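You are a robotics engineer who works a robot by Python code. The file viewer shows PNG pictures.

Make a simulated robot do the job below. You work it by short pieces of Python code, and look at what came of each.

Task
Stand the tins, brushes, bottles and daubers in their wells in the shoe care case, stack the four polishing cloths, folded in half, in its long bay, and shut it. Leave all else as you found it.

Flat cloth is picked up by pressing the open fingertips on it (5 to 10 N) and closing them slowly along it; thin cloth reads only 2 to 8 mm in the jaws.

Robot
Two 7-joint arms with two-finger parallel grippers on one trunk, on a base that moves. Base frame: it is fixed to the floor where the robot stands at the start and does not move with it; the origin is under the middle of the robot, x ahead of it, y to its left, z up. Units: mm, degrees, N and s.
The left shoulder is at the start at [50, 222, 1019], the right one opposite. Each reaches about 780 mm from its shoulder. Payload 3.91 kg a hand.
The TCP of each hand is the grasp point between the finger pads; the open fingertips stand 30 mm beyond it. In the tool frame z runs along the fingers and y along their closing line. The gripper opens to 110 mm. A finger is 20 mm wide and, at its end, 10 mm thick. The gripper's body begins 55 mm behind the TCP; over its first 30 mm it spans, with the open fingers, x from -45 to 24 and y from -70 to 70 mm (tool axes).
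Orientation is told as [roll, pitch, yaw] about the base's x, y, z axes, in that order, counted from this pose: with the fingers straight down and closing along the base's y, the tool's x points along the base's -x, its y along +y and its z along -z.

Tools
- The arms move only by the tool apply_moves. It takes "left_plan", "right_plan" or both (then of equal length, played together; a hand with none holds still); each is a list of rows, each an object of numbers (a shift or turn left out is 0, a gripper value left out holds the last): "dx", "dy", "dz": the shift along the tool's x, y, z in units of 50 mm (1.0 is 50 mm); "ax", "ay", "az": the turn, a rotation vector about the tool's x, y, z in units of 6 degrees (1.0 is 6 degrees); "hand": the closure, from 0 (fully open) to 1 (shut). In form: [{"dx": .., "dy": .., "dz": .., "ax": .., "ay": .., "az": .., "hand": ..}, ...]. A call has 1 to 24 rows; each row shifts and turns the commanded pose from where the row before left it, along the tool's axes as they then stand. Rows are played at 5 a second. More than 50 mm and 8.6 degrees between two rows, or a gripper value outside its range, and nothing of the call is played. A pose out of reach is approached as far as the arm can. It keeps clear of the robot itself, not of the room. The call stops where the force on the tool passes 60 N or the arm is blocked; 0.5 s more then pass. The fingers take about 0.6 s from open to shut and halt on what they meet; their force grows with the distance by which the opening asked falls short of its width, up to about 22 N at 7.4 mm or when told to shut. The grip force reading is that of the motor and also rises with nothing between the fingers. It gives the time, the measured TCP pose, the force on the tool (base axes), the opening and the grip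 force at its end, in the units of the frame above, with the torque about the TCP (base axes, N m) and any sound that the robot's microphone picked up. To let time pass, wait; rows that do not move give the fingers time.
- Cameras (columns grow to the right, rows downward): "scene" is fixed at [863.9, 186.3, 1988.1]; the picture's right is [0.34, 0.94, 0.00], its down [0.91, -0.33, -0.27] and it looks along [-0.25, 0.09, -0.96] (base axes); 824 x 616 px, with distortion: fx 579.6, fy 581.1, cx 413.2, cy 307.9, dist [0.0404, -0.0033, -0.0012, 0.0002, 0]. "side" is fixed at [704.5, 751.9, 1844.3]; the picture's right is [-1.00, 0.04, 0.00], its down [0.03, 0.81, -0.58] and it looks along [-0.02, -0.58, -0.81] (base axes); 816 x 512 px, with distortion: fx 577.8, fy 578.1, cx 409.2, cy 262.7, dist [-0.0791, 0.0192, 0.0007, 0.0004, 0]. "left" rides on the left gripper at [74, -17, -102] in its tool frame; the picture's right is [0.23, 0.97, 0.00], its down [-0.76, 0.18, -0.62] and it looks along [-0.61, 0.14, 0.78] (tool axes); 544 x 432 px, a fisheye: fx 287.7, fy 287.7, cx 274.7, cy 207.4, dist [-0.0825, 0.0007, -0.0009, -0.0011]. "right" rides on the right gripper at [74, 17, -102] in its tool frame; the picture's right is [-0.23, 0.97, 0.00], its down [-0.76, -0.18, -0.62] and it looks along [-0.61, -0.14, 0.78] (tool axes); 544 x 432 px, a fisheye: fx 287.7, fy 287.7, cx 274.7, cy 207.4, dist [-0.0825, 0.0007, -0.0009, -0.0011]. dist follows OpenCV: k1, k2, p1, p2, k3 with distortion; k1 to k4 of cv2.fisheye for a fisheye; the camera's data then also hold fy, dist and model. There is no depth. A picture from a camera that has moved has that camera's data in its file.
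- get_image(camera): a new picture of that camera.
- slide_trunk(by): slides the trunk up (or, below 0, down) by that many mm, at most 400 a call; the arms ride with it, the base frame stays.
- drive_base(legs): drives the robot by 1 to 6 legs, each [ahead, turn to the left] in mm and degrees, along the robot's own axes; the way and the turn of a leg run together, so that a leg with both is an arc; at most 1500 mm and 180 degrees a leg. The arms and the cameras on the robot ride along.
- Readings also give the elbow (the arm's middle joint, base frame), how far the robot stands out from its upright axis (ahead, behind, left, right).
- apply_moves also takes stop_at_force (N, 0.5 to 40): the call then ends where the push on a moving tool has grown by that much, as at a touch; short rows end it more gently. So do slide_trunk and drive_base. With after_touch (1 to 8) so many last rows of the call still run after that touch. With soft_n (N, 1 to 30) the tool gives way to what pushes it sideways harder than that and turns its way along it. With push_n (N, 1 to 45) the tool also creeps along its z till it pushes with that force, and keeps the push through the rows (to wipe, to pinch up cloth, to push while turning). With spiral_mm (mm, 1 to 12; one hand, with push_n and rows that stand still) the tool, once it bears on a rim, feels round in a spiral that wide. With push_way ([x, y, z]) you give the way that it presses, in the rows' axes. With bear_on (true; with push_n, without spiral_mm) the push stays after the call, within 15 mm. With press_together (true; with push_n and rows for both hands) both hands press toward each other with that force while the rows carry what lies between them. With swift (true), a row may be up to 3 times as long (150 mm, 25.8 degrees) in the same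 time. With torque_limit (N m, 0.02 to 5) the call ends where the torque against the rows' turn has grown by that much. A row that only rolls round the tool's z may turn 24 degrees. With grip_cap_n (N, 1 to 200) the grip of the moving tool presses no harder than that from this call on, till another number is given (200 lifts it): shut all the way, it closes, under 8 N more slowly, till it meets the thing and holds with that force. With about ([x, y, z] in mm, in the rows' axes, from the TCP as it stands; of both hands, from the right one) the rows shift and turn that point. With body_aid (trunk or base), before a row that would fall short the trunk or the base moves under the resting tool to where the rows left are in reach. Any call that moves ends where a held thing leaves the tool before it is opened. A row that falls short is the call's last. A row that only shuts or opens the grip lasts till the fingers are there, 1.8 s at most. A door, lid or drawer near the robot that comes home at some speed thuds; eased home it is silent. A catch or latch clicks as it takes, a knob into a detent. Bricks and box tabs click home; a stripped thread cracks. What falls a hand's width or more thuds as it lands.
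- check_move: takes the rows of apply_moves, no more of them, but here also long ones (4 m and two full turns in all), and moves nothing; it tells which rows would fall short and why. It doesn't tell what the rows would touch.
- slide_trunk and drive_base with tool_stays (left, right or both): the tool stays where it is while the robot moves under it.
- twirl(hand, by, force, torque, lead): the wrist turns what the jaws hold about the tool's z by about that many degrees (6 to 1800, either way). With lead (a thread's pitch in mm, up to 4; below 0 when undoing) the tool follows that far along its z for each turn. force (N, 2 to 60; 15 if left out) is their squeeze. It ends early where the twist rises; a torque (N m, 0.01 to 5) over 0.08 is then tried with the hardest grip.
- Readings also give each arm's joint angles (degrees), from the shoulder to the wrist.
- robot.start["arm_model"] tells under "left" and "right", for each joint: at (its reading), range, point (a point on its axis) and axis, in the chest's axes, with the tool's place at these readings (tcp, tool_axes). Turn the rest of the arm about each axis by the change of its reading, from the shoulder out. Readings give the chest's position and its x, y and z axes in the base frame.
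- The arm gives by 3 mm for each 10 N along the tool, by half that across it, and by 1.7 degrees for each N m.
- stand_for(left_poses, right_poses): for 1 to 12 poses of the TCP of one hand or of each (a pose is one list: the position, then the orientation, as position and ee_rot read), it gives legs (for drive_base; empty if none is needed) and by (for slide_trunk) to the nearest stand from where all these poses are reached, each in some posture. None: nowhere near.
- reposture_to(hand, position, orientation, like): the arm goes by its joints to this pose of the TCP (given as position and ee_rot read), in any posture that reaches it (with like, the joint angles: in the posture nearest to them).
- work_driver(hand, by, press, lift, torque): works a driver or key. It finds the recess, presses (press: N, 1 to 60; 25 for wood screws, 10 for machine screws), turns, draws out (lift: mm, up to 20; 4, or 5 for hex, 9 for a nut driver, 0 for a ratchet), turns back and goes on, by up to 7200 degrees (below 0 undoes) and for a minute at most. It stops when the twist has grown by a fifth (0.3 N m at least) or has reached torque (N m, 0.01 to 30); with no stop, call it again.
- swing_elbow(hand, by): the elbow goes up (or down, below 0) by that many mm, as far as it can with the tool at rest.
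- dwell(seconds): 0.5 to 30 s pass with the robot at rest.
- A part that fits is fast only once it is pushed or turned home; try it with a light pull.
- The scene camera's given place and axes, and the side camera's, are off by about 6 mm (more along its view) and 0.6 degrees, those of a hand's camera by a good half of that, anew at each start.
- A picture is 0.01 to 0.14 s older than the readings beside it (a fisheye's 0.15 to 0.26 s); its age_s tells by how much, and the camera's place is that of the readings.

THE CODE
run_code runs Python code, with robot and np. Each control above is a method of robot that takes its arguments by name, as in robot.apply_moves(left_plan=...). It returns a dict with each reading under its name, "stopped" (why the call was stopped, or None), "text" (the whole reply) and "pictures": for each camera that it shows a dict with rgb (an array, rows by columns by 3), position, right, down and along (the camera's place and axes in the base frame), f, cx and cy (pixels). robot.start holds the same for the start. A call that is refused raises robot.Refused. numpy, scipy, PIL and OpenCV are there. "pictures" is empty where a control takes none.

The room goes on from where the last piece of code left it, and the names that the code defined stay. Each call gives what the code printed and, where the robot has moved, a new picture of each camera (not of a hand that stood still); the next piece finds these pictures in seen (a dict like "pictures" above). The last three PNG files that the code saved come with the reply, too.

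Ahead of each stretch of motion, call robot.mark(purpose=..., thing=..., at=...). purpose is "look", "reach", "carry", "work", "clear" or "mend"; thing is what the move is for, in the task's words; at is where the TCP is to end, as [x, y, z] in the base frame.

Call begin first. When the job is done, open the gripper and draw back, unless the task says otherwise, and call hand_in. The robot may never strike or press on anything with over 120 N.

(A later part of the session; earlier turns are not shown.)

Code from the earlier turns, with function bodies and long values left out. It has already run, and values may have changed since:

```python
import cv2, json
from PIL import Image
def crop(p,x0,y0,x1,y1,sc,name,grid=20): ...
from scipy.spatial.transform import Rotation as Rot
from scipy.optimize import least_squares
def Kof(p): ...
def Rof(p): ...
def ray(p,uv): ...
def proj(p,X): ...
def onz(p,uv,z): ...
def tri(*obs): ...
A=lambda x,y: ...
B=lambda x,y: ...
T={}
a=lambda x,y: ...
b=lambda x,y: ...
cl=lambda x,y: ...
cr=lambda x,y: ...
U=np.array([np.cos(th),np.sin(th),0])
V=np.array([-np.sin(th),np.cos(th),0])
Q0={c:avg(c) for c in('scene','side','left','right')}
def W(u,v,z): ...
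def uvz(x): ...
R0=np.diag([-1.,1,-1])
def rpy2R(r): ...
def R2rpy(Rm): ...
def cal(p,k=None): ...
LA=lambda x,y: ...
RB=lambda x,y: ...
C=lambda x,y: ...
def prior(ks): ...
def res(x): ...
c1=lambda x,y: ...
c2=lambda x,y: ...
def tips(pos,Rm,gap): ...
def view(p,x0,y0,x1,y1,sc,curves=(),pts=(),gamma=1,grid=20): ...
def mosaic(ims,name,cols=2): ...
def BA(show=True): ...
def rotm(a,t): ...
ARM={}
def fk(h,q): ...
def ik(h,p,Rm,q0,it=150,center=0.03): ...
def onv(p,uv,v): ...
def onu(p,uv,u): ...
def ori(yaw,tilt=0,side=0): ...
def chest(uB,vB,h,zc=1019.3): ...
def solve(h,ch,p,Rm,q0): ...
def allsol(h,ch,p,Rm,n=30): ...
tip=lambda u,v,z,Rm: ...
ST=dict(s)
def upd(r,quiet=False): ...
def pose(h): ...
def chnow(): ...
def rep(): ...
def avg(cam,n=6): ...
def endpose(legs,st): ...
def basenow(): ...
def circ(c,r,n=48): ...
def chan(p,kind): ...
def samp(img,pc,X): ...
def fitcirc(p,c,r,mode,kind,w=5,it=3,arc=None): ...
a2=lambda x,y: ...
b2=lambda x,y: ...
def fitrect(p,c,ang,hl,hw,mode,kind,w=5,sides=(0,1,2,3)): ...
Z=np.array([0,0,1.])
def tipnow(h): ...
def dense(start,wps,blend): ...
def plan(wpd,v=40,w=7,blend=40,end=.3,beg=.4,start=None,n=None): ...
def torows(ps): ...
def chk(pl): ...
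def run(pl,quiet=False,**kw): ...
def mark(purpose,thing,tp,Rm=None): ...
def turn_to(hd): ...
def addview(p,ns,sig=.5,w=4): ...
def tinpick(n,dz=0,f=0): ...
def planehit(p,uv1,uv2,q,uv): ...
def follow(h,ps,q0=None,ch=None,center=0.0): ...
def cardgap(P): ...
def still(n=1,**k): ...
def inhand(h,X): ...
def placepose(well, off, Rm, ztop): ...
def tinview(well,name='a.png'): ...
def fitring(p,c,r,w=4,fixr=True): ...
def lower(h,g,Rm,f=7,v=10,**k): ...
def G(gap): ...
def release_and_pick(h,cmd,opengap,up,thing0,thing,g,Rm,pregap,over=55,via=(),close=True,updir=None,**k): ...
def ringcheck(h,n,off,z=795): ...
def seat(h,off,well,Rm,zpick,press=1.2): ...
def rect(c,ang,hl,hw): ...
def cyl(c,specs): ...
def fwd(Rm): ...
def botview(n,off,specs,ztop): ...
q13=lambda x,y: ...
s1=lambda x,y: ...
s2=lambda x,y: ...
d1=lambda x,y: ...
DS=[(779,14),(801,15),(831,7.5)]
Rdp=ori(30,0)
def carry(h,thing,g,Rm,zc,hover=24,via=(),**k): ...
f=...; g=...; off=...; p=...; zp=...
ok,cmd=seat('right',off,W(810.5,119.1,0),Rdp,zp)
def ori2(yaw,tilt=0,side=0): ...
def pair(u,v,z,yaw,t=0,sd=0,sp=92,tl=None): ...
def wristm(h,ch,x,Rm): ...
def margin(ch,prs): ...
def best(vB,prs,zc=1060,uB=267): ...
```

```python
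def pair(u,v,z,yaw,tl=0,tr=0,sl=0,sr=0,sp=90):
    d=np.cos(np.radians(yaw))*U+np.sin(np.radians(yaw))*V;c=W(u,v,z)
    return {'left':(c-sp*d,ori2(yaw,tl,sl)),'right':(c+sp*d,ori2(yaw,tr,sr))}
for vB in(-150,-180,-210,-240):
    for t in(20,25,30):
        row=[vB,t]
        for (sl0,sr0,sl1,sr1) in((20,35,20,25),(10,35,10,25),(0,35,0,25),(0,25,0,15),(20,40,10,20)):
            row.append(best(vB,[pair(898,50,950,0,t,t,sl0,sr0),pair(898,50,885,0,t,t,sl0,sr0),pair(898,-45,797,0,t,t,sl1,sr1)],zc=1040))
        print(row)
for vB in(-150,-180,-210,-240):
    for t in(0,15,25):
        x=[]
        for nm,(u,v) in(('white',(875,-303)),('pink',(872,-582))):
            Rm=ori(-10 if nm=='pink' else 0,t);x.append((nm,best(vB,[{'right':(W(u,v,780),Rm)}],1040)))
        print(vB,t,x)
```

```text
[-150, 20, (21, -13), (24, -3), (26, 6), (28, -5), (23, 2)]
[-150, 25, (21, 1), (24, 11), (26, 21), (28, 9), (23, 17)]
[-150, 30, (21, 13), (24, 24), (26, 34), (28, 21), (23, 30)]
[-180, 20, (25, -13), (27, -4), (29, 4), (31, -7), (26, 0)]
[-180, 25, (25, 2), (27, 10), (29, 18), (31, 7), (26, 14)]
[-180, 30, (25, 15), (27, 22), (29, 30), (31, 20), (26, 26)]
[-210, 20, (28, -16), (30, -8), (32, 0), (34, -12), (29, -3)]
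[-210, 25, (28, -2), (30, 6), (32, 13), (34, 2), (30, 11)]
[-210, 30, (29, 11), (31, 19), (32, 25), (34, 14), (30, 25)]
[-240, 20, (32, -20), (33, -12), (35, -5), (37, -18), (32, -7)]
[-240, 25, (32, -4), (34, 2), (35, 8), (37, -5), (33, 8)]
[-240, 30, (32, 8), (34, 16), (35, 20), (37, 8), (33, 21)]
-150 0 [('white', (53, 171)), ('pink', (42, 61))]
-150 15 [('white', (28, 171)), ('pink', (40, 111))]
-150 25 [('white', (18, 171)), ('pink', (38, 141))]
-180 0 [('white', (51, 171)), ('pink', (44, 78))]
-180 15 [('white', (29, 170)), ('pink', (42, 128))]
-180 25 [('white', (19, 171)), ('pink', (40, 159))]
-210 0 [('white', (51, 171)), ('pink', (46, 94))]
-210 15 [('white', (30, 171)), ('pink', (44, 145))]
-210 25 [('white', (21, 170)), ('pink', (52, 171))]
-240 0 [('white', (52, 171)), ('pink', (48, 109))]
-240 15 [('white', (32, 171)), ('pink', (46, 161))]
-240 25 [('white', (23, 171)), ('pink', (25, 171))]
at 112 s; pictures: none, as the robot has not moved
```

```python
def spheres(P,x,Rm,h):
    S_=[]
    for a_,b_,r_ in((P[1],P[3],48),(P[3],P[5],45)): S_+=[(p,r_) for p in np.linspace(a_,b_,10)]
    t=x-30*Rm[:,2];cy=-17 if h=='left' else 17
    for loc,r_ in(((0,0,-190),48),((0,0,-140),40),((-10,30,-78),36),((-10,-30,-78),36),((74,cy,-104),22),((50,cy,-135),10),((0,0,-30),28),((0,0,15),18)): S_.append((uvz(t+Rm@np.array(loc,float)),r_))
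    return np.array([p for p,_ in S_]),np.array([r_ for _,r_ in S_])
def sim(seq,st,qs,ch,show=True):
    for wp in seq:
        pl=plan({h:[wp[h]] for h in wp},start=st);o={h:follow(h,pl[h+'_ps'],qs[h],ch) for h in wp};gap=1e9
        if len(wp)==2:
            for i in range(len(o['left'])):
                (a_,ra),(b_,rb)=[spheres(o[h][i][2],*pl[h+'_ps'][i],h) for h in('left','right')]
                gap=min(gap,(np.linalg.norm(a_[:,None]-b_[None],axis=2)-ra[:,None]-rb[None]).min())
        qs={**qs,**{h:o[h][-1][0] for h in wp}};st={**st,**wp}
        if show: print(' '.join(f"{h[0]} {uvz(wp[h][0]).round()} {qs[h].round().astype(int)} e{max(t[1] for t in o[h]):.0f} el{o[h][-1][2][3].round()}" for h in wp),'gap',round(gap))
    return st,qs
def rebase(st,c0,c1): return {h:(c1[0]+c1[1]@c0[1].T@(x-c0[0]),c1[1]@c0[1].T@Rm) for h,(x,Rm) in st.items()}
for h in ARM: ARM[h]['rng']=ARM[h]['rng0']+np.array([4,-4])
chP=chest(267,-180,-5,1050);chB=chest(267,-180,27,1050)
st=rebase({h:tipnow(h) for h in('left','right')},chnow(),chP);qs={h:ST[h+'_joint angles'] for h in st}
st,qs=sim([pair(695,-303,880,-90),pair(695,-303,780,-90),pair(695,-303,960,-90)],st,qs,chP)
st=rebase(st,chP,chB);print({h:uvz(st[h][0]) for h in st})
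st,qs=sim([pair(898,50,950,0,27,27,10,35),pair(898,50,885,0,27,27,10,35),pair(898,-45,797,0,27,27,10,25),pair(870,-70,880,0,27,27,10,25)],st,qs,chB)
chO=chest(267,-180,-28,1050);st=rebase(st,chB,chO);print({h:uvz(st[h][0]) for h in st})
st,qs=sim([pair(696,-581,850,-90,5,5),pair(696,-581,780,-90,5,5),pair(680,-540,960,-80,15,15)],st,qs,chO)
```

```text
l [ 695. -213.  880.] [ 97  15 -90  91  97 -92  -9] e0 el[ 631.   68. 1087.] r [ 695. -393.  880.] [ 117   39 -117  102  109  -78  140] e0 el[ 500. -599. 1153.] gap 42
l [ 695. -213.  780.] [ 88  14 -97  91  88 -83  -9] e0 el[ 633.   67. 1037.] r [ 695. -393.  780.] [ 107   38 -122  102  100  -67  143] e0 el[ 520. -594. 1112.] gap 42
l [ 695. -213.  960.] [ 105   13  -84   86  104 -100  -11] e0 el[ 623.   62. 1126.] r [ 695. -393.  960.] [ 125   38 -112   97  116  -88  138] e0 el[ 487. -594. 1183.] gap 42
{'left': array([647.5,  18.8, 960. ]), 'right': array([ 742.8, -133.8,  960. ])}
l [808.  50. 950.] [104   4 -92  68  79 -78  37] e0 el[ 468.  175. 1119.] r [988.  50. 950.] [ 100   15 -102   41  100  -49   62] e0 el[ 697. -278. 1098.] gap 24
l [808.  50. 885.] [ 98   5 -96  71  74 -73  41] e0 el[ 471.  181. 1088.] r [988.  50. 885.] [  95   16 -104   44   97  -42   64] e0 el[ 701. -281. 1068.] gap 37
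l [808. -45. 797.] [  89   -9 -102   65   67  -69   52] e0 el[ 500.  114. 1043.] r [988. -45. 797.] [  92   28 -112   57   89  -39   68] e0 el[ 710. -342. 1052.] gap 37
l [780. -70. 880.] [ 98  -8 -96  74  72 -78  56] e0 el[ 496.  118. 1091.] r [960. -70. 880.] [ 104   37 -112   74   88  -47   75] e0 el[ 704. -391. 1103.] gap 37
{'left': array([ 651.4, -537.1,  880. ]), 'right': array([ 754.6, -684.6,  880. ])}
l [ 696. -491.  850.] [ 93  -5 -90  52  93 -86  -4] e0 el[ 654. -186. 1063.] r [ 696. -671.  850.] [ 101   21 -114   48  106  -82   86] e0 el[ 412. -611. 1098.] gap 32
l [ 696. -491.  780.] [ 86  -6 -94  51  89 -80  -5] e0 el[ 652. -188. 1027.] r [ 696. -671.  780.] [  94   20 -115   47  104  -75   87] e0 el[ 418. -610. 1063.] gap 39
l [ 664. -451.  960.] [102  10 -83  81  95 -87  20] e0 el[ 686. -114. 1115.] r [ 696. -629.  960.] [ 116   20 -114   62  103  -89   89] e0 el[ 398. -597. 1166.] gap 35
at 112 s; pictures: none, as the robot has not moved
```

```python
SP=95
def clothfit(p,col,z=779):
    f=p.get('flt',p['rgb']).astype(np.float32);r_,g_,b_=f[...,0],f[...,1],f[...,2]
    m={'yellow':(r_>150)&(g_>.68*r_)&(b_<.55*g_),'orange':(r_>170)&(g_>.4*r_)&(g_<.66*r_)&(b_<.45*r_),'pink':(r_>180)&(g_<.78*r_)&(b_>g_-3)&(b_>.5*r_),'white':(r_>185)&(g_>175)&(b_>160)}[col]
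    return m
def topdown(p,u0,u1,v0,v1,z=779,res=1.):
    uu,vv=np.meshgrid(np.arange(u1,u0,-res),np.arange(v1,v0,-res),indexing='ij')
    X=uu[...,None]*U+vv[...,None]*V+z*Z;q=proj(cal(p),X.reshape(-1,3)).reshape(uu.shape+(2,)).astype(np.float32)
    im=cv2.remap(p['rgb'],q[...,0],q[...,1],cv2.INTER_CUBIC);raw=im.copy()
    for u in range(int(u0//50+1)*50,int(u1),50):
        y=int((u1-u)/res);cv2.line(im,(0,y),(12,y),(0,255,255),1);cv2.putText(im,str(u),(14,y+4),0,.4,(0,255,255),1)
        for v in range(int(v0//50+1)*50,int(v1),50): cv2.drawMarker(im,(int((v1-v)/res),y),(0,255,255),cv2.MARKER_CROSS,5,1)
    for v in range(int(v0//50+1)*50,int(v1),50):
        x=int((v1-v)/res);cv2.line(im,(x,0),(x,10),(0,255,255),1);cv2.putText(im,str(v),(x-15,22),0,.4,(0,255,255),1)
    return im,raw
Dn=avg('side');im,raw=topdown(Dn,540,1140,-760,-100,779,.7);Image.fromarray(im).save('a.png')
c,Rc=chnow();pre=rebase(pair(695,-303,925,-90,sp=SP),chest(267,-180,-6,c[2]),chnow());print({h:uvz(pre[h][0]) for h in pre})
mark('clear','dauber',cmd[0]+55*Z,cmd[1])
run({'right':still(1,hand=G(32))},True)
xl,Rl=tipnow('left')
pl=plan({'right':[(cmd[0]+58*Z,cmd[1],32),pre['right']+(50,)],'left':[(xl+(pre['left'][0]-xl)*.05,Rl),pre['left']+(50,)]},start={'right':cmd,'left':(xl,Rl)},blend=30);c_=chk(pl);print(len(pl['left']),c_)
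if 'short' not in c_:
    mark('reach','polishing cloth',W(695,-398,780),ori2(-90));run(pl)
```

```text
{'left': array([576. , 274.9, 925. ]), 'right': array([717.5, 148.1, 925.1])}
  >> ['left_mean force: [1.18, -0.65, 0.09]', 'right_mean force: [0.55, 1.03, -0.11]', "right joints allow a turn about the tool's z of: [120.0, -220.0]", 'stops so far: 1']
14 every row is in reach
  >> ["left joints allow a turn about the tool's z of: [160.0, -180.0]", "right joints allow a turn about the tool's z of: [40.0, -310.0]", 'stops so far: 1']
t 115.5 stopped None | chest [ 269.4  -25.1 1084.8] head 42.13 [266.1, 54.4, 59.0]
  left tip [576.4 274.9 925.6] rpy [0.2, 0.1, -24.9] F [-0.9  1.2 -0.3] gap 50.3 gf 0.0 q [ 98  17 -89  92  98 -93  -8] el [ 326.  416. 1128.]
  right tip [717.8 148.4 926.2] rpy [0.0, -0.2, -25.1] F [ 2.8  0.2 -3.5] gap 49.5 gf 0.1 q [ 119   38 -117  100  111  -79  139] el [ 732. -135. 1196.]
at 115 s; pictures: scene, right, left, side, a.png
```

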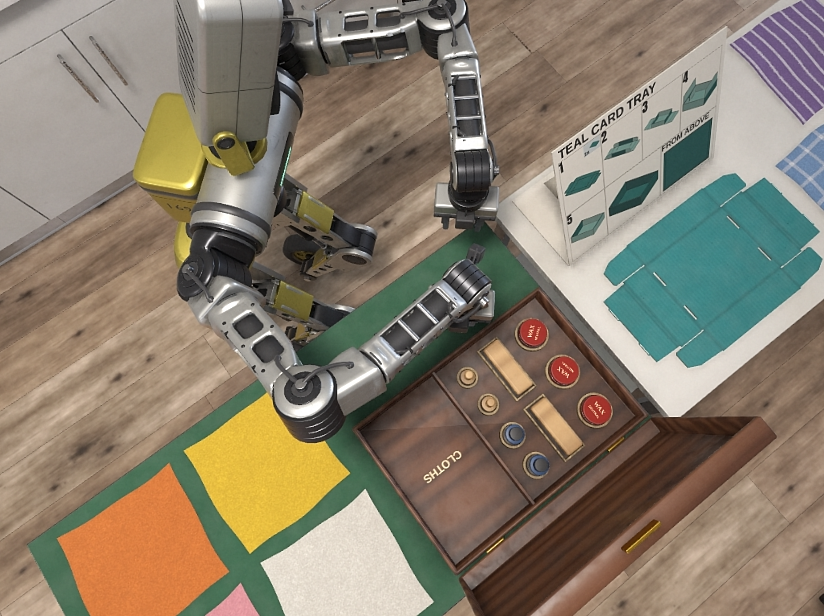

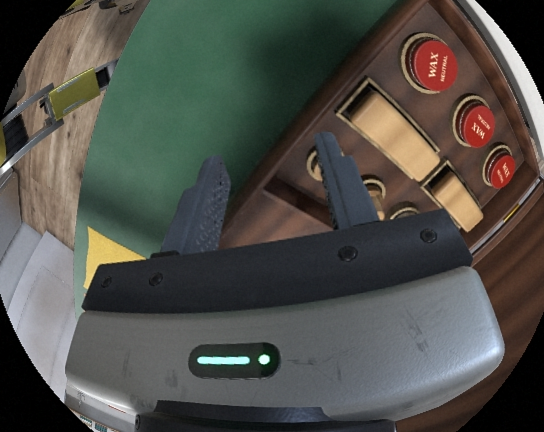

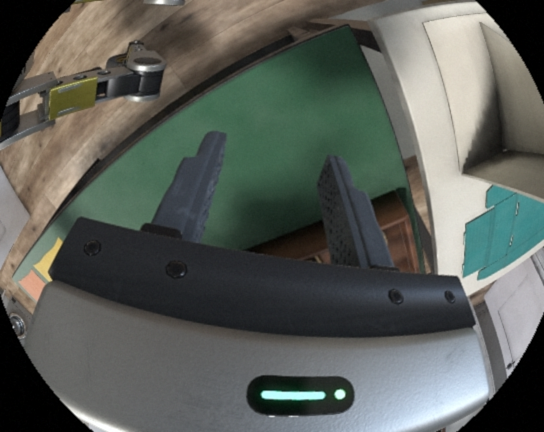

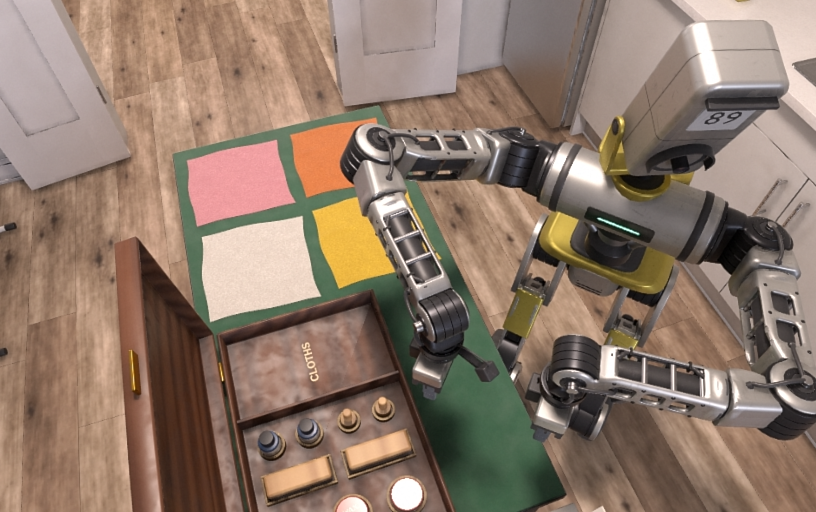

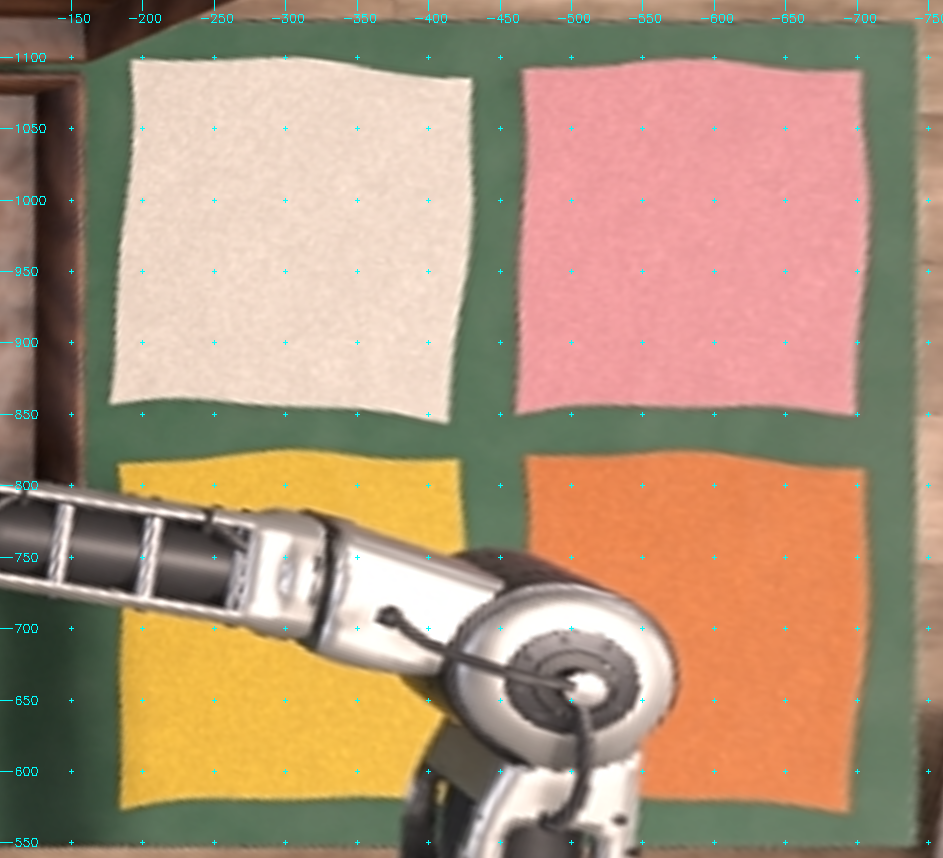

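```python
def chkseq(seq,ch):
    cur={h:tipnow(h) for h in seq[0]};rows={h:[] for h in cur}
    for wp in seq:
        wp=rebase(wp,ch,chnow())
        for h in cur: rows[h]+=torows([cur[h],wp[h]])
        cur=wp
    return robot.check_move(**{h+'_plan':rows[h] for h in rows})['text']
for vB,hd,zc in((-180,27,1050),(-180,27,1085),(-195,29,1050),(-195,29,1085),(-210,30,1050)):
    for t in(20,27):
        print(vB,hd,zc,t,chkseq([pair(898,50,950,0,t,t,10,35,SP),pair(898,50,885,0,t,t,10,35,SP),pair(898,-45,797,0,t,t,10,25,SP)],chest(267,vB,hd,zc))[:260])
    print('  orange',chkseq([pair(696,-581,850,-90,sp=SP),pair(696,-581,780,-90,sp=SP)],chest(267,vB,-28,zc))[:260])
```

```text
-180 27 1050 20 every row is in reach
-180 27 1050 27 every row is in reach
  orange every row is in reach
-180 27 1085 20 every row is in reach
-180 27 1085 27 every row is in reach
  orange every row is in reach
-195 29 1050 20 every row is in reach
-195 29 1050 27 every row is in reach
  orange every row is in reach
-195 29 1085 20 every row is in reach
-195 29 1085 27 every row is in reach
  orange every row is in reach
-210 30 1050 20 every row is in reach
-210 30 1050 27 every row is in reach
  orange every row is in reach
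at 115 s; pictures: scene, side
```

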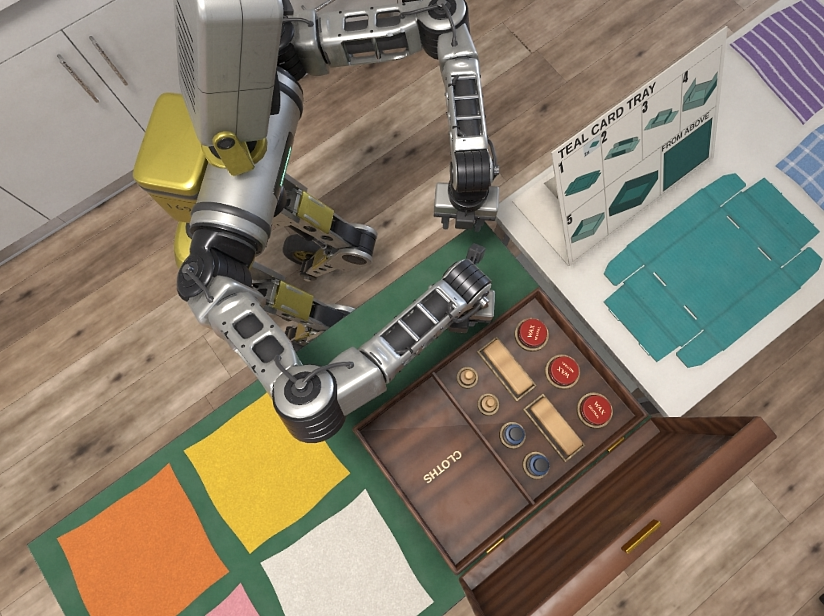

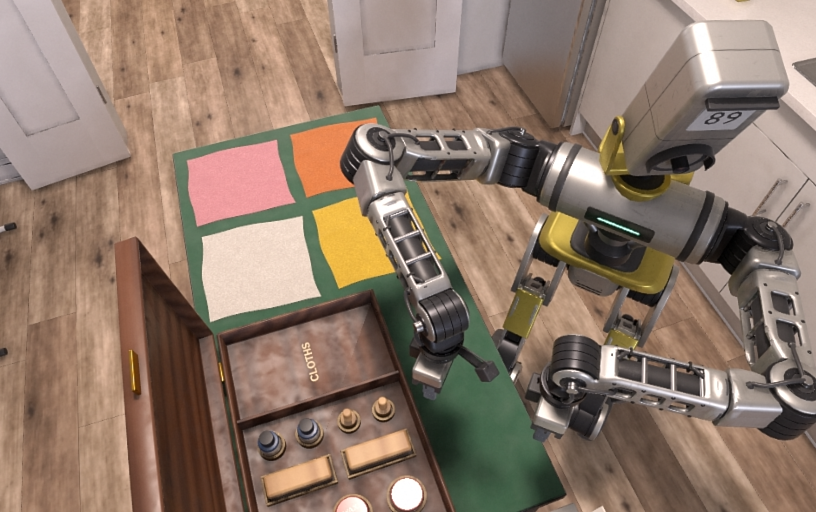

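```python
b0=basenow()
o=least_squares(lambda x:endpose([[x[0],0],[0,-6-b0[2]],[x[1],0]],b0)[:2]-[265,-190],[-200,150]);legs=[[round(o.x[0],1),0],[0,round(-6-b0[2],1)],[round(o.x[1],1),0]];print(legs)
mark('reach','polishing cloth',W(695,-398,780),ori2(-90))
r=upd(robot.drive_base(legs=legs))
def outline(p,col,c,z=779,half=175):
    im,raw=topdown(p,c[0]-half,c[0]+half,c[1]-half,c[1]+half,z,1.);m=clothfit({'rgb':raw},col).astype(np.uint8)
    m=cv2.morphologyEx(m,cv2.MORPH_CLOSE,np.ones((5,5),np.uint8));m=cv2.morphologyEx(m,cv2.MORPH_OPEN,np.ones((3,3),np.uint8))
    n,lab,stt,_=cv2.connectedComponentsWithStats(m);k=1+np.argmax(stt[1:,4]);yy,xx=np.nonzero(lab==k)
    return np.c_[c[0]+half-yy,c[1]+half-xx],im
def midline(pts,sp=SP):
    out=[];v0=pts[:,1].mean()
    for v in(v0+sp,v0,v0-sp):
        q=pts[np.abs(pts[:,1]-v)<8];out.append([(q[:,0].min()+q[:,0].max())/2,v,np.ptp(q[:,0])])
    um=out[1][0];q=pts[np.abs(pts[:,0]-um)<8];return np.array(out),(q[:,1].max(),q[:,1].min())
for col,c in(('yellow',(695,-303)),('orange',(696,-581))):
    pts,im=outline(Q0['side'],col,c);print(col,pts.mean(0),len(pts),*midline(pts))
pts,im=outline(Q0['scene'],'yellow',(695,-303));print(pts.mean(0),len(pts),*midline(pts))
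```

```text
[[np.float64(-220.9), 0], [0, np.float64(-48.1)], [np.float64(160.3), 0]]
t 120.2 stopped None | chest [ 267.  -190.9 1084.8] head -6.06 [304.6, -101.6, 11.0]
  left tip [ 694.9 -220.   924.6] rpy [-0.1, 0.0, -73.1] F [-1.7  0.2  0.1] gap 50.3 gf 0.1 q [ 98  17 -89  92  98 -93  -9] el [ 632.   62. 1127.]
  right tip [ 694.7 -409.4  924.9] rpy [-0.2, 0.0, -73.2] F [ 1.9 -0.6 -2.9] gap 49.5 gf 0.1 q [ 119   38 -117  100  111  -79  138] el [ 491. -609. 1196.]
yellow [ 700.4 -304.4] 57341 [[ 697.  -209.4  240. ]
 [ 703.  -304.4  244. ]
 [ 698.5 -399.4  239. ]] (np.int64(-185), np.int64(-427))
orange [ 700.3 -582.2] 54507 [[ 702.5 -487.2  233. ]
 [ 702.5 -582.2  239. ]
 [ 693.  -677.2  234. ]] (np.int64(-465), np.int64(-702))
[ 700.1 -305.6] 57475 [[ 696.5 -210.6  239. ]
 [ 702.5 -305.6  243. ]
 [ 698.5 -400.6  239. ]] (np.int64(-185), np.int64(-429))
at 120 s; pictures: scene, right, left, side
```

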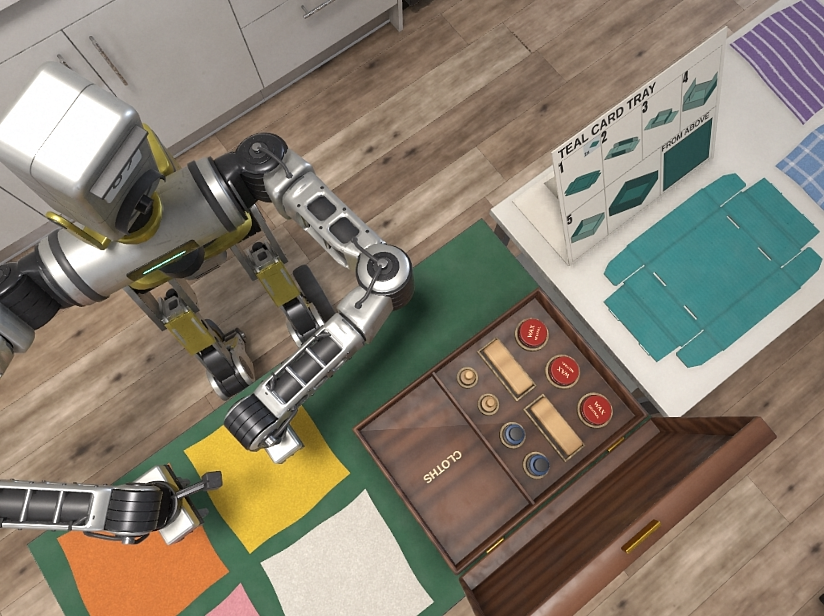

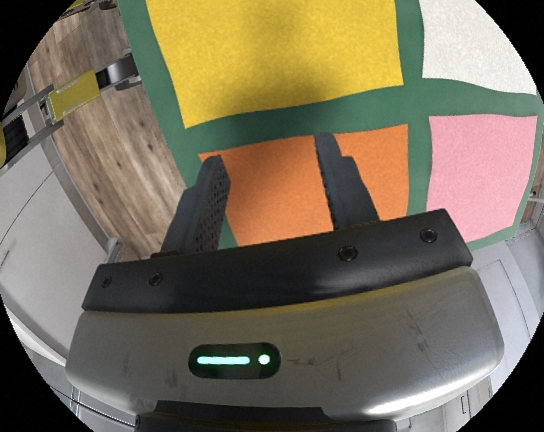

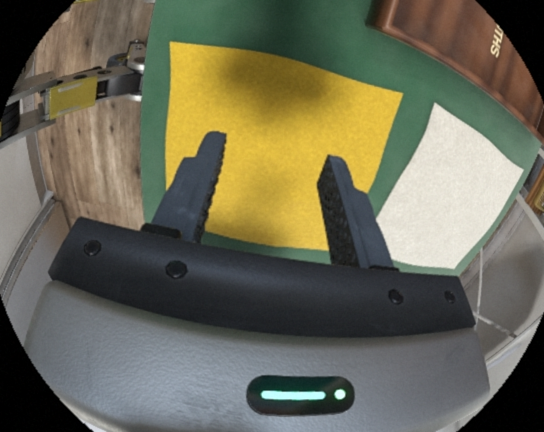

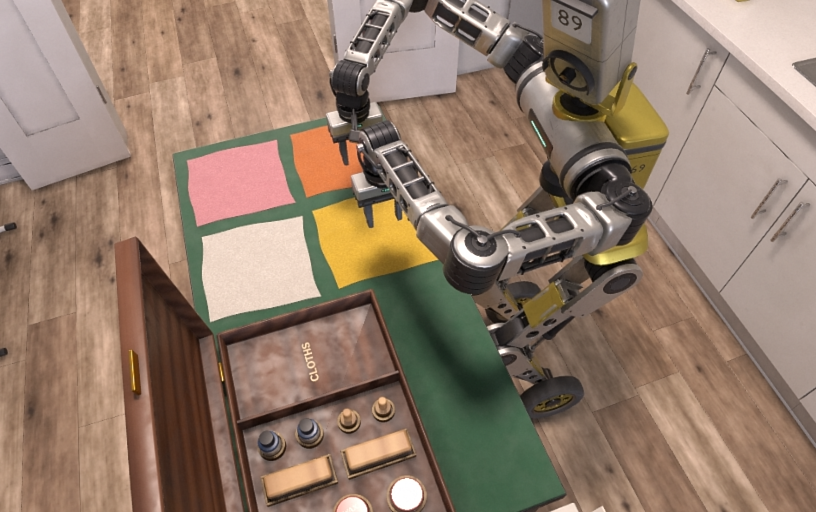

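```python
rep()
QL,QR=avg('left',3),avg('right',3)
mosaic([topdown(QL,540,860,-460,-140,779,.6)[0],topdown(QR,540,860,-460,-140,779,.6)[0]],'a.png')
```

```text
t 120.2 stopped None | chest [ 267.  -190.9 1084.8] head -6.06 [304.6, -101.6, 11.0]
  left tip [ 694.9 -220.   924.6] rpy [-0.1, 0.0, -73.1] F [-1.7  0.2  0.1] gap 50.3 gf 0.1 q [ 98  17 -89  92  98 -93  -9] el [ 632.   62. 1127.]
  right tip [ 694.7 -409.4  924.9] rpy [-0.2, 0.0, -73.2] F [ 1.9 -0.6 -2.9] gap 49.5 gf 0.1 q [ 119   38 -117  100  111  -79  138] el [ 491. -609. 1196.]
at 120 s; pictures: a.png
```

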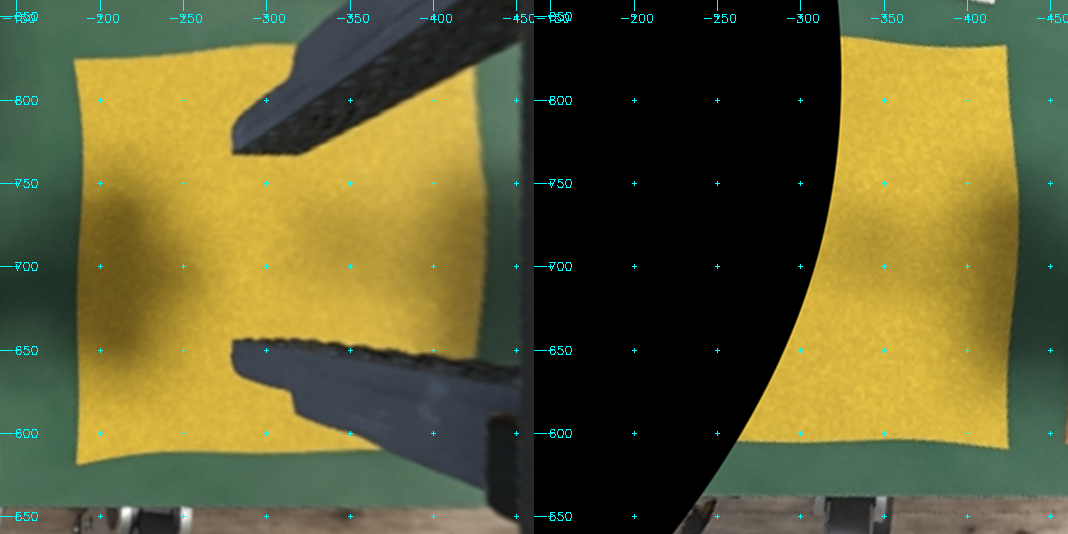

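```python
def pairpts(pl_,pr_,z,tl=0,tr=0,sl=0,sr=0):
    yaw=np.degrees(np.arctan2(pr_[1]-pl_[1],pr_[0]-pl_[0]))
    return {'left':(W(pl_[0],pl_[1],z),ori2(yaw,tl,sl)),'right':(W(pr_[0],pr_[1],z),ori2(yaw,tr,sr))}
def go(seq,gaps=None,hold=0,start=None,check=True,kw={},**k):
    hs=list(seq[0]);wpd={h:[wp[h]+((gaps[i],) if gaps else ()) for i,wp in enumerate(seq)] for h in hs}
    pl=plan(wpd,start=start,**k)
    if check:
        c_=chk(pl)
        if 'short' in c_: print('NOT RUN:',c_);return None
    for h in hs: pl[h]+=still(hold)
    return run(pl,**kw)
PY=pairpts((698,-211),(699.5,-401),785)
mark('reach','polishing cloth',W(699.5,-401,780),PY['right'][1])
go([PY],hold=2,v=35)
QL,QR=avg('left',3),avg('right',3)
mosaic([topdown(QL,540,860,-460,-140,780,.6)[0],topdown(QR,540,860,-460,-140,780,.6)[0]],'a.png')
```

```text
>> ['left_mean force: [-0.56, -0.14, 1.08]', 'right_mean force: [0.32, 0.36, -1.36]', "left joints allow a turn about the tool's z of: [160.0, -180.0]", "right joints allow a turn about the tool's z of: [30.0, -310.0]", 'stops so far: 1']
t 121.8 stopped None | chest [ 265.  -190.7 1084.3] head -6.06 [304.5, -101.6, 11.0]
  left tip [ 696.4 -210.9  785.4] rpy [0.1, 0.0, -72.6] F [-0.6  0.1  1.4] gap 50.3 gf 0.1 q [ 84  18 -98  92  84 -81  -9] el [ 632.   66. 1054.]
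  right tip [ 697.8 -401.3  785.1] rpy [-0.1, -0.1, -72.7] F [ 0.2  0.1 -1.4] gap 49.5 gf 0.1 q [ 104   34 -124   98   99  -63  142] el [ 526. -594. 1134.]
at 122 s; pictures: scene, right, left, side, a.png
```

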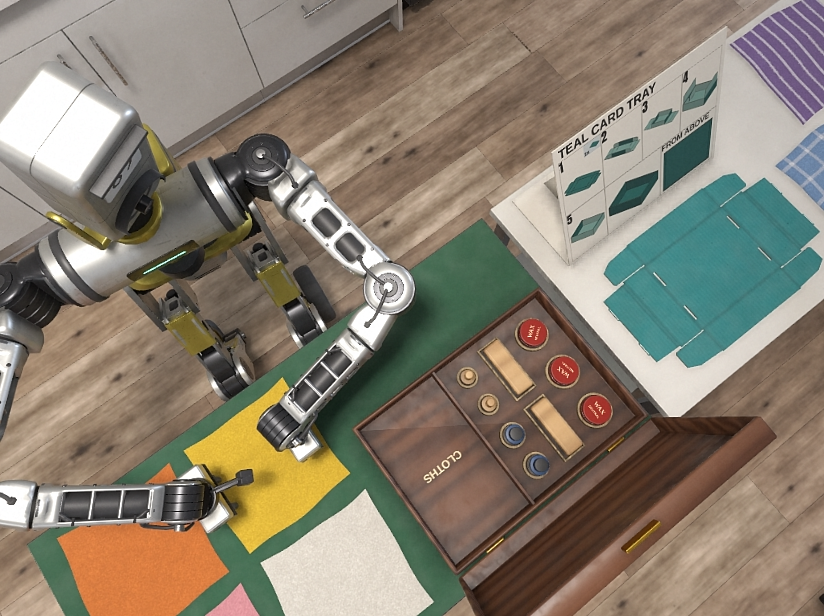

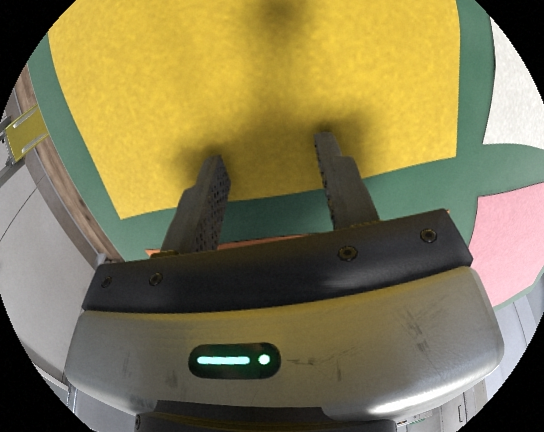

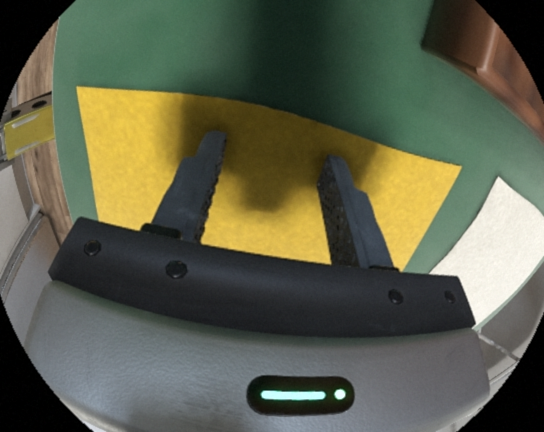

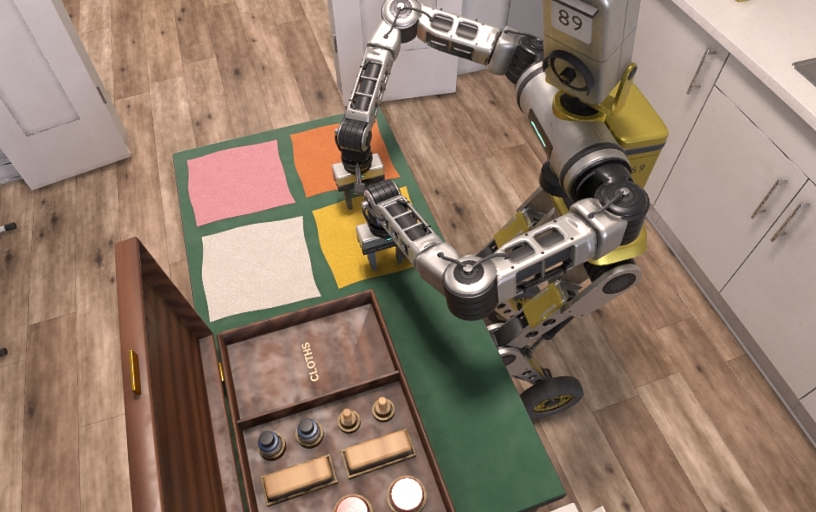

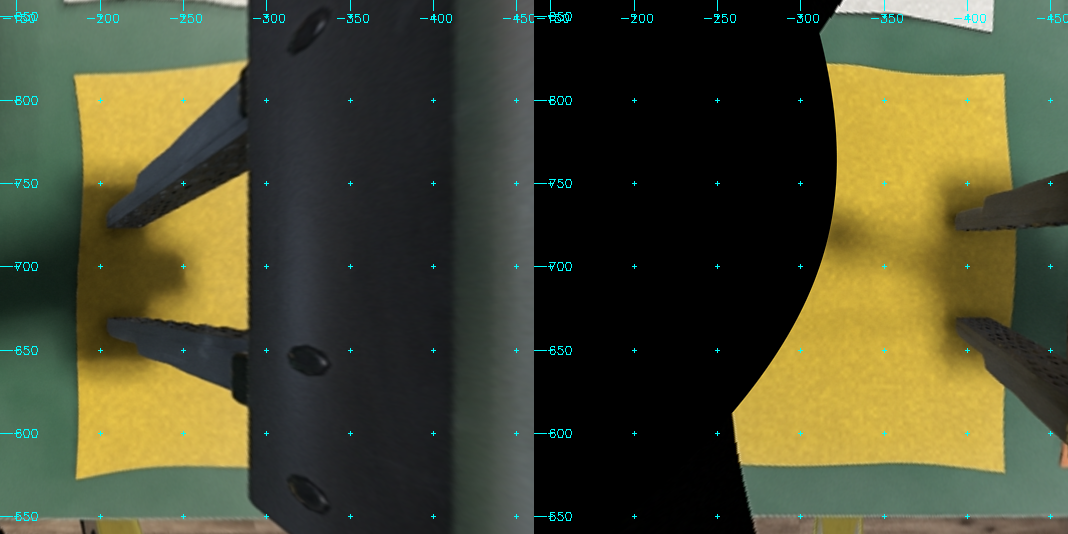

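```python
def pinch(hs,g0=50,n=8,pre=4,f=7,**kw):
    rows=still(pre)+[dict(dx=0.,hand=G(g0*(1-(i+1)/n))) for i in range(n)]
    return run({h:[dict(r_) for r_ in rows] for h in hs},push_n=f,**kw)
mark('work','polishing cloth',W(699.5,-401,778),PY['right'][1])
r=pinch(('left','right'));print(r['text'][-600:])
```

```text
>> ['left_mean force: [-1.45, -0.63, 5.85]', 'right_mean force: [-0.47, -0.45, 6.37]', "left joints allow a turn about the tool's z of: [160.0, -180.0]", "right joints allow a turn about the tool's z of: [30.0, -310.0]", 'stops so far: 1']
t 126.8 stopped None | chest [ 264.  -190.4 1084.4] head -6.06 [304.5, -101.6, 11.0]
  left tip [ 695.4 -211.6  781.3] rpy [0.2, -0.5, -72.5] F [-2.6 -0.5  7.5] gap 2.3 gf 21.7 q [ 84  18 -98  92  84 -80  -8] el [ 631.   67. 1050.]
  right tip [ 697.8 -400.   781.6] rpy [0.4, 0.0, -72.4] F [-0.6  1.5  6.9] gap 7.8 gf 20.8 q [ 103   34 -124   98   98  -62  143] el [ 528. -593. 1132.]
5, 6.37]
right_ft_torque: [-0.19, 0.19, 0.09]
right_finger_gap: 7.8
right_gripper_force: 20.8
right_joint angles: [103.1, 33.6, -124.0, 97.9, 97.8, -62.2, 142.6]
right_elbow: [678.0, -413.0, 1132.0]
left joints allow a turn about the tool's z of: [160.0, -180.0]
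right joints allow a turn about the tool's z of: [30.0, -310.0]
trunk travel left (down, up): [-327.0, 156.0]
robot x, y, heading: [304.5, -101.6, 11.0]
stands out: [510.0, 290.0, 360.0, 450.0]
chest position: [308.1, -104.9, 1084.4]
chest axes: [[0.9818, 0.1898, 0.0013], [-0.1898, 0.9818, -0.0002], [-0.0013, 0.0, 1.0]]
stops so far: 1
at 127 s; pictures: scene, right, left, side
```

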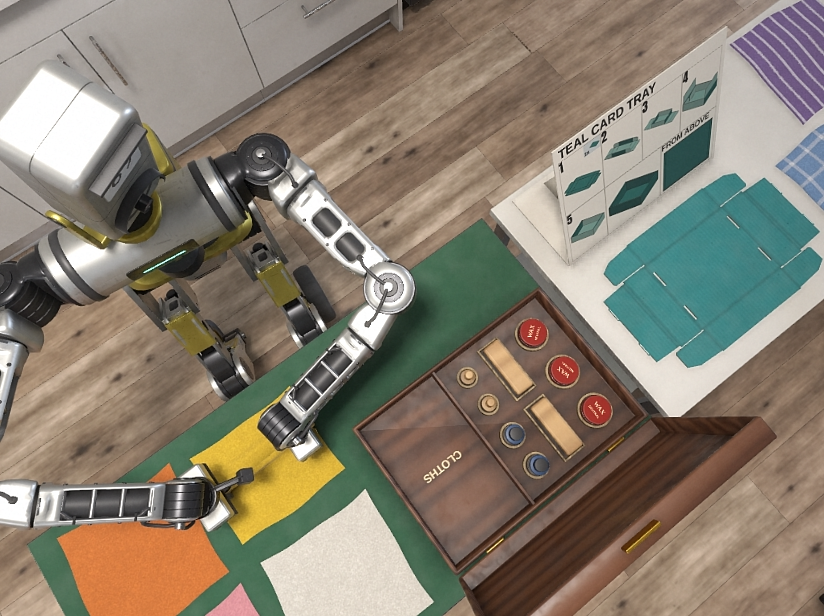

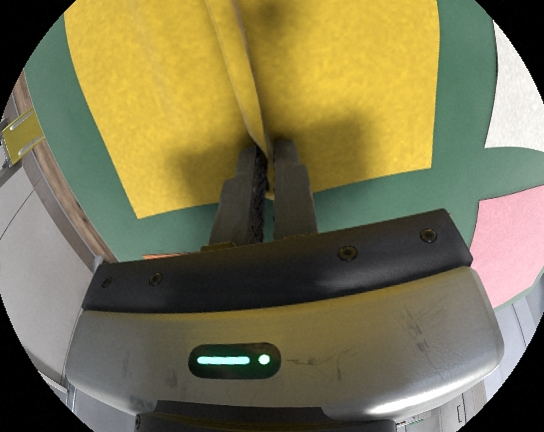

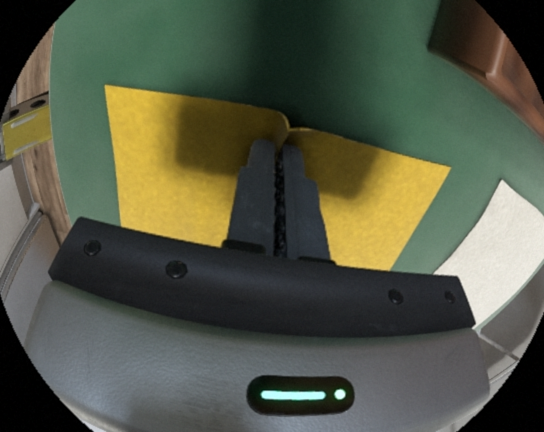

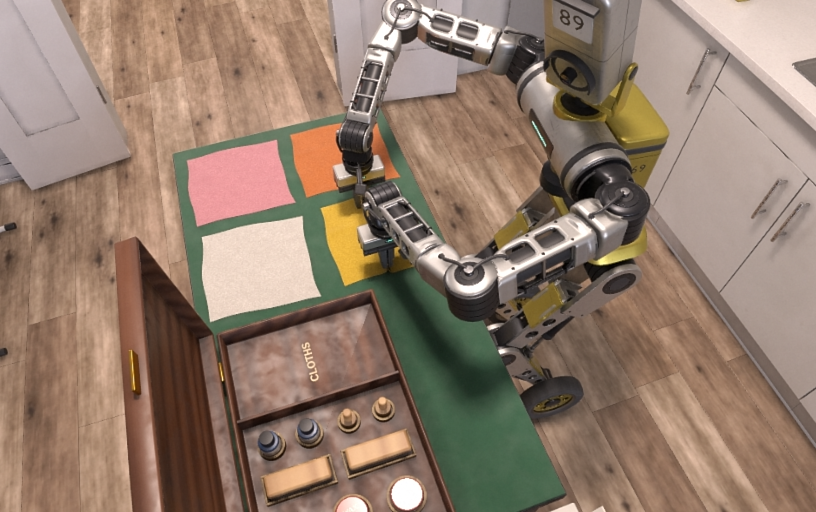

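```python
QL,QR=avg('left',3),avg('right',3)
mosaic([topdown(QL,540,860,-460,-140,781,.6)[0],topdown(QR,540,860,-460,-140,781,.6)[0]],'a.png')
def now2(): return {h:tipnow(h) for h in('left','right')}
HB=28.5
def liftseq(ztop=955,v=45,u=900):
    cur=now2();xl,xr=uvz(cur['left'][0]),uvz(cur['right'][0]);sp=np.linalg.norm(xl-xr)/2;c=(xl+xr)/2;y0=np.degrees(np.arctan2(xr[1]-xl[1],xr[0]-xl[0]))
    b=basenow();dh=b[2]-HB;a_=np.radians(dh);Rz=np.array([[np.cos(a_),-np.sin(a_)],[np.sin(a_),np.cos(a_)]]);e=b[:2]+Rz@(np.array([u,v])-b[:2])
    seq=[pair(c[0],c[1],c[2]+125,y0,sp=sp)]
    for t in(1/3,2/3,1): seq.append(pair(*(c[:2]+(e-c[:2])*t),ztop if t>.5 else ztop-8,y0+(dh-y0)*t,22*t,22*t,10*t,32*t,sp))
    return seq,sp
seq,sp=liftseq();print(sp,{h:uvz(seq[-1][h][0]) for h in seq[-1]})
mark('carry','polishing cloth',W(995,-45,797),ori2(0,22,25))
go(seq,hold=2,v=30,w=6,blend=35)
```

```text
94.23925863098701 {'left': array([ 843.7, -303.9,  955. ]), 'right': array([ 998.9, -410.8,  955. ])}
  >> ['left_mean force: [-2.4, -1.52, -0.82]', 'right_mean force: [1.12, 0.7, -3.11]', "left joints allow a turn about the tool's z of: [200.0, -140.0]", "right joints allow a turn about the tool's z of: [120.0, -220.0]", 'stops so far: 1']
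t 130.8 stopped None | chest [ 265.  -190.8 1084.8] head -6.06 [304.5, -101.6, 11.0]
  left tip [ 845.  -304.7  950.4] rpy [11.1, -21.3, -21.7] F [-2.8 -0.5 -0.8] gap 2.3 gf 20.7 q [ 99  -1 -91  60  78 -81  32] el [ 627.  -32. 1130.]
  right tip [ 999.9 -411.5  948.5] rpy [33.6, -18.3, -29.7] F [ 1.4  0.2 -3.1] gap 2.7 gf 9.5 q [ 95   8 -98  21 106 -55  46] el [ 584. -469. 1108.]
at 131 s; pictures: scene, right, left, side, a.png
```

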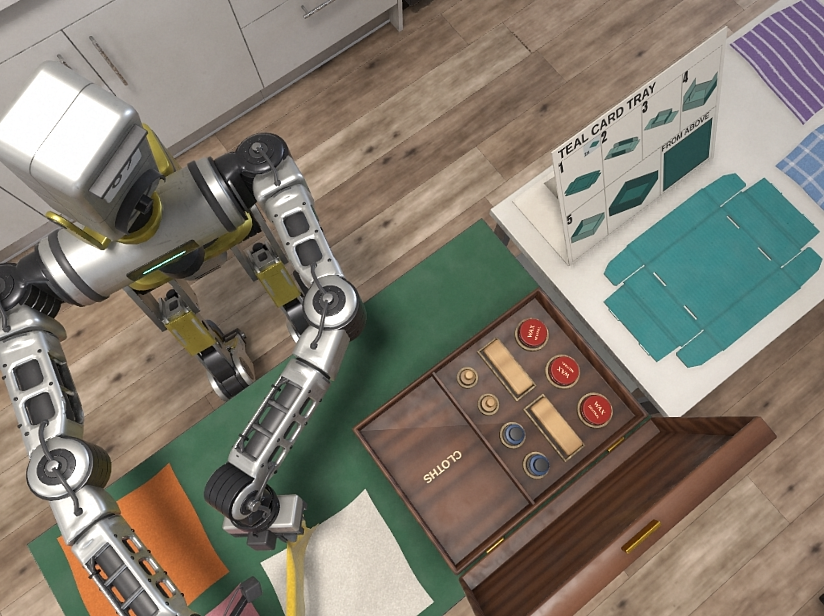

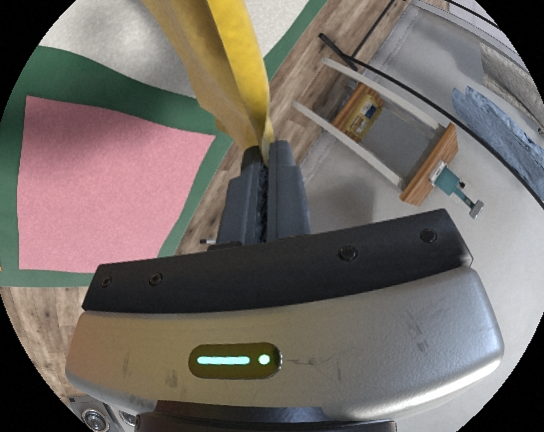

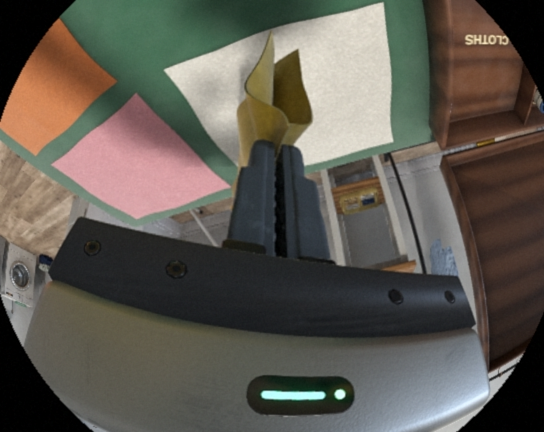

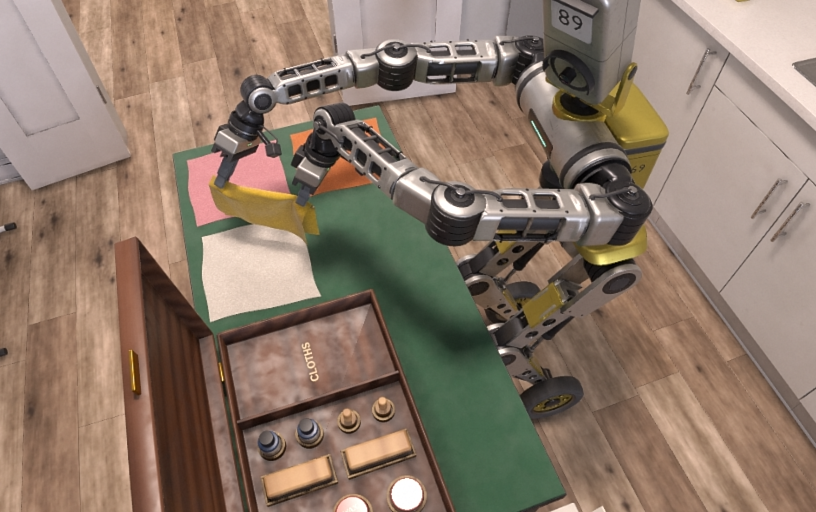

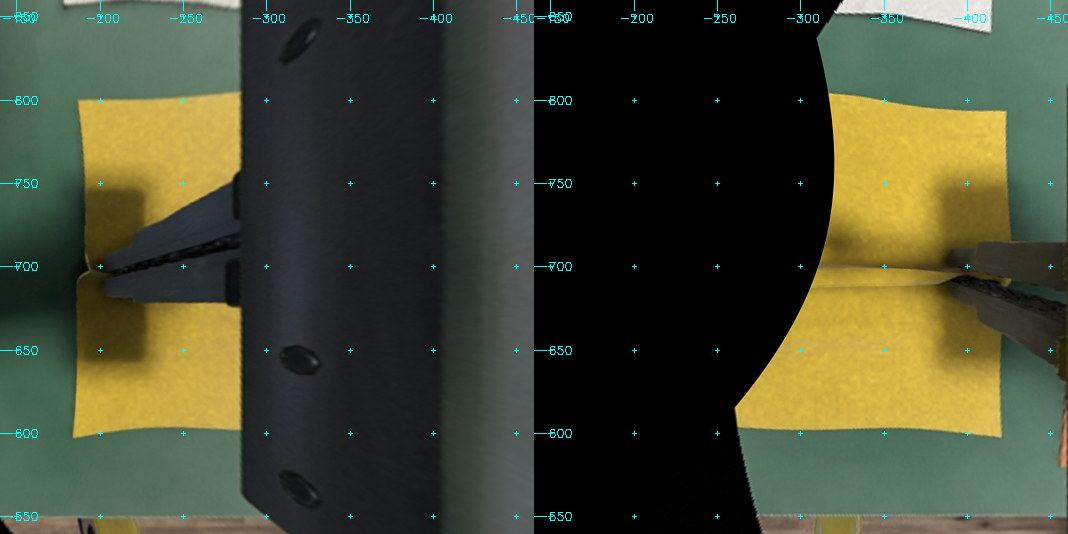

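```python
QL,QR,Dn,Sn=avg('left',3),avg('right',3),avg('side',4),avg('scene',3)
xl,xr=tipnow('left')[0],tipnow('right')[0]
mosaic([view(Dn,195,150,335,255,5,pts=[xl,xr,xl-100*Z,xr-100*Z]),view(QR,190,70,330,200,4.5,gamma=.7),view(QL,200,20,340,190,4,gamma=.7),view(Sn,250,500,350,616,5)],'a.png')
```

```text
at 132 s; pictures: a.png
```

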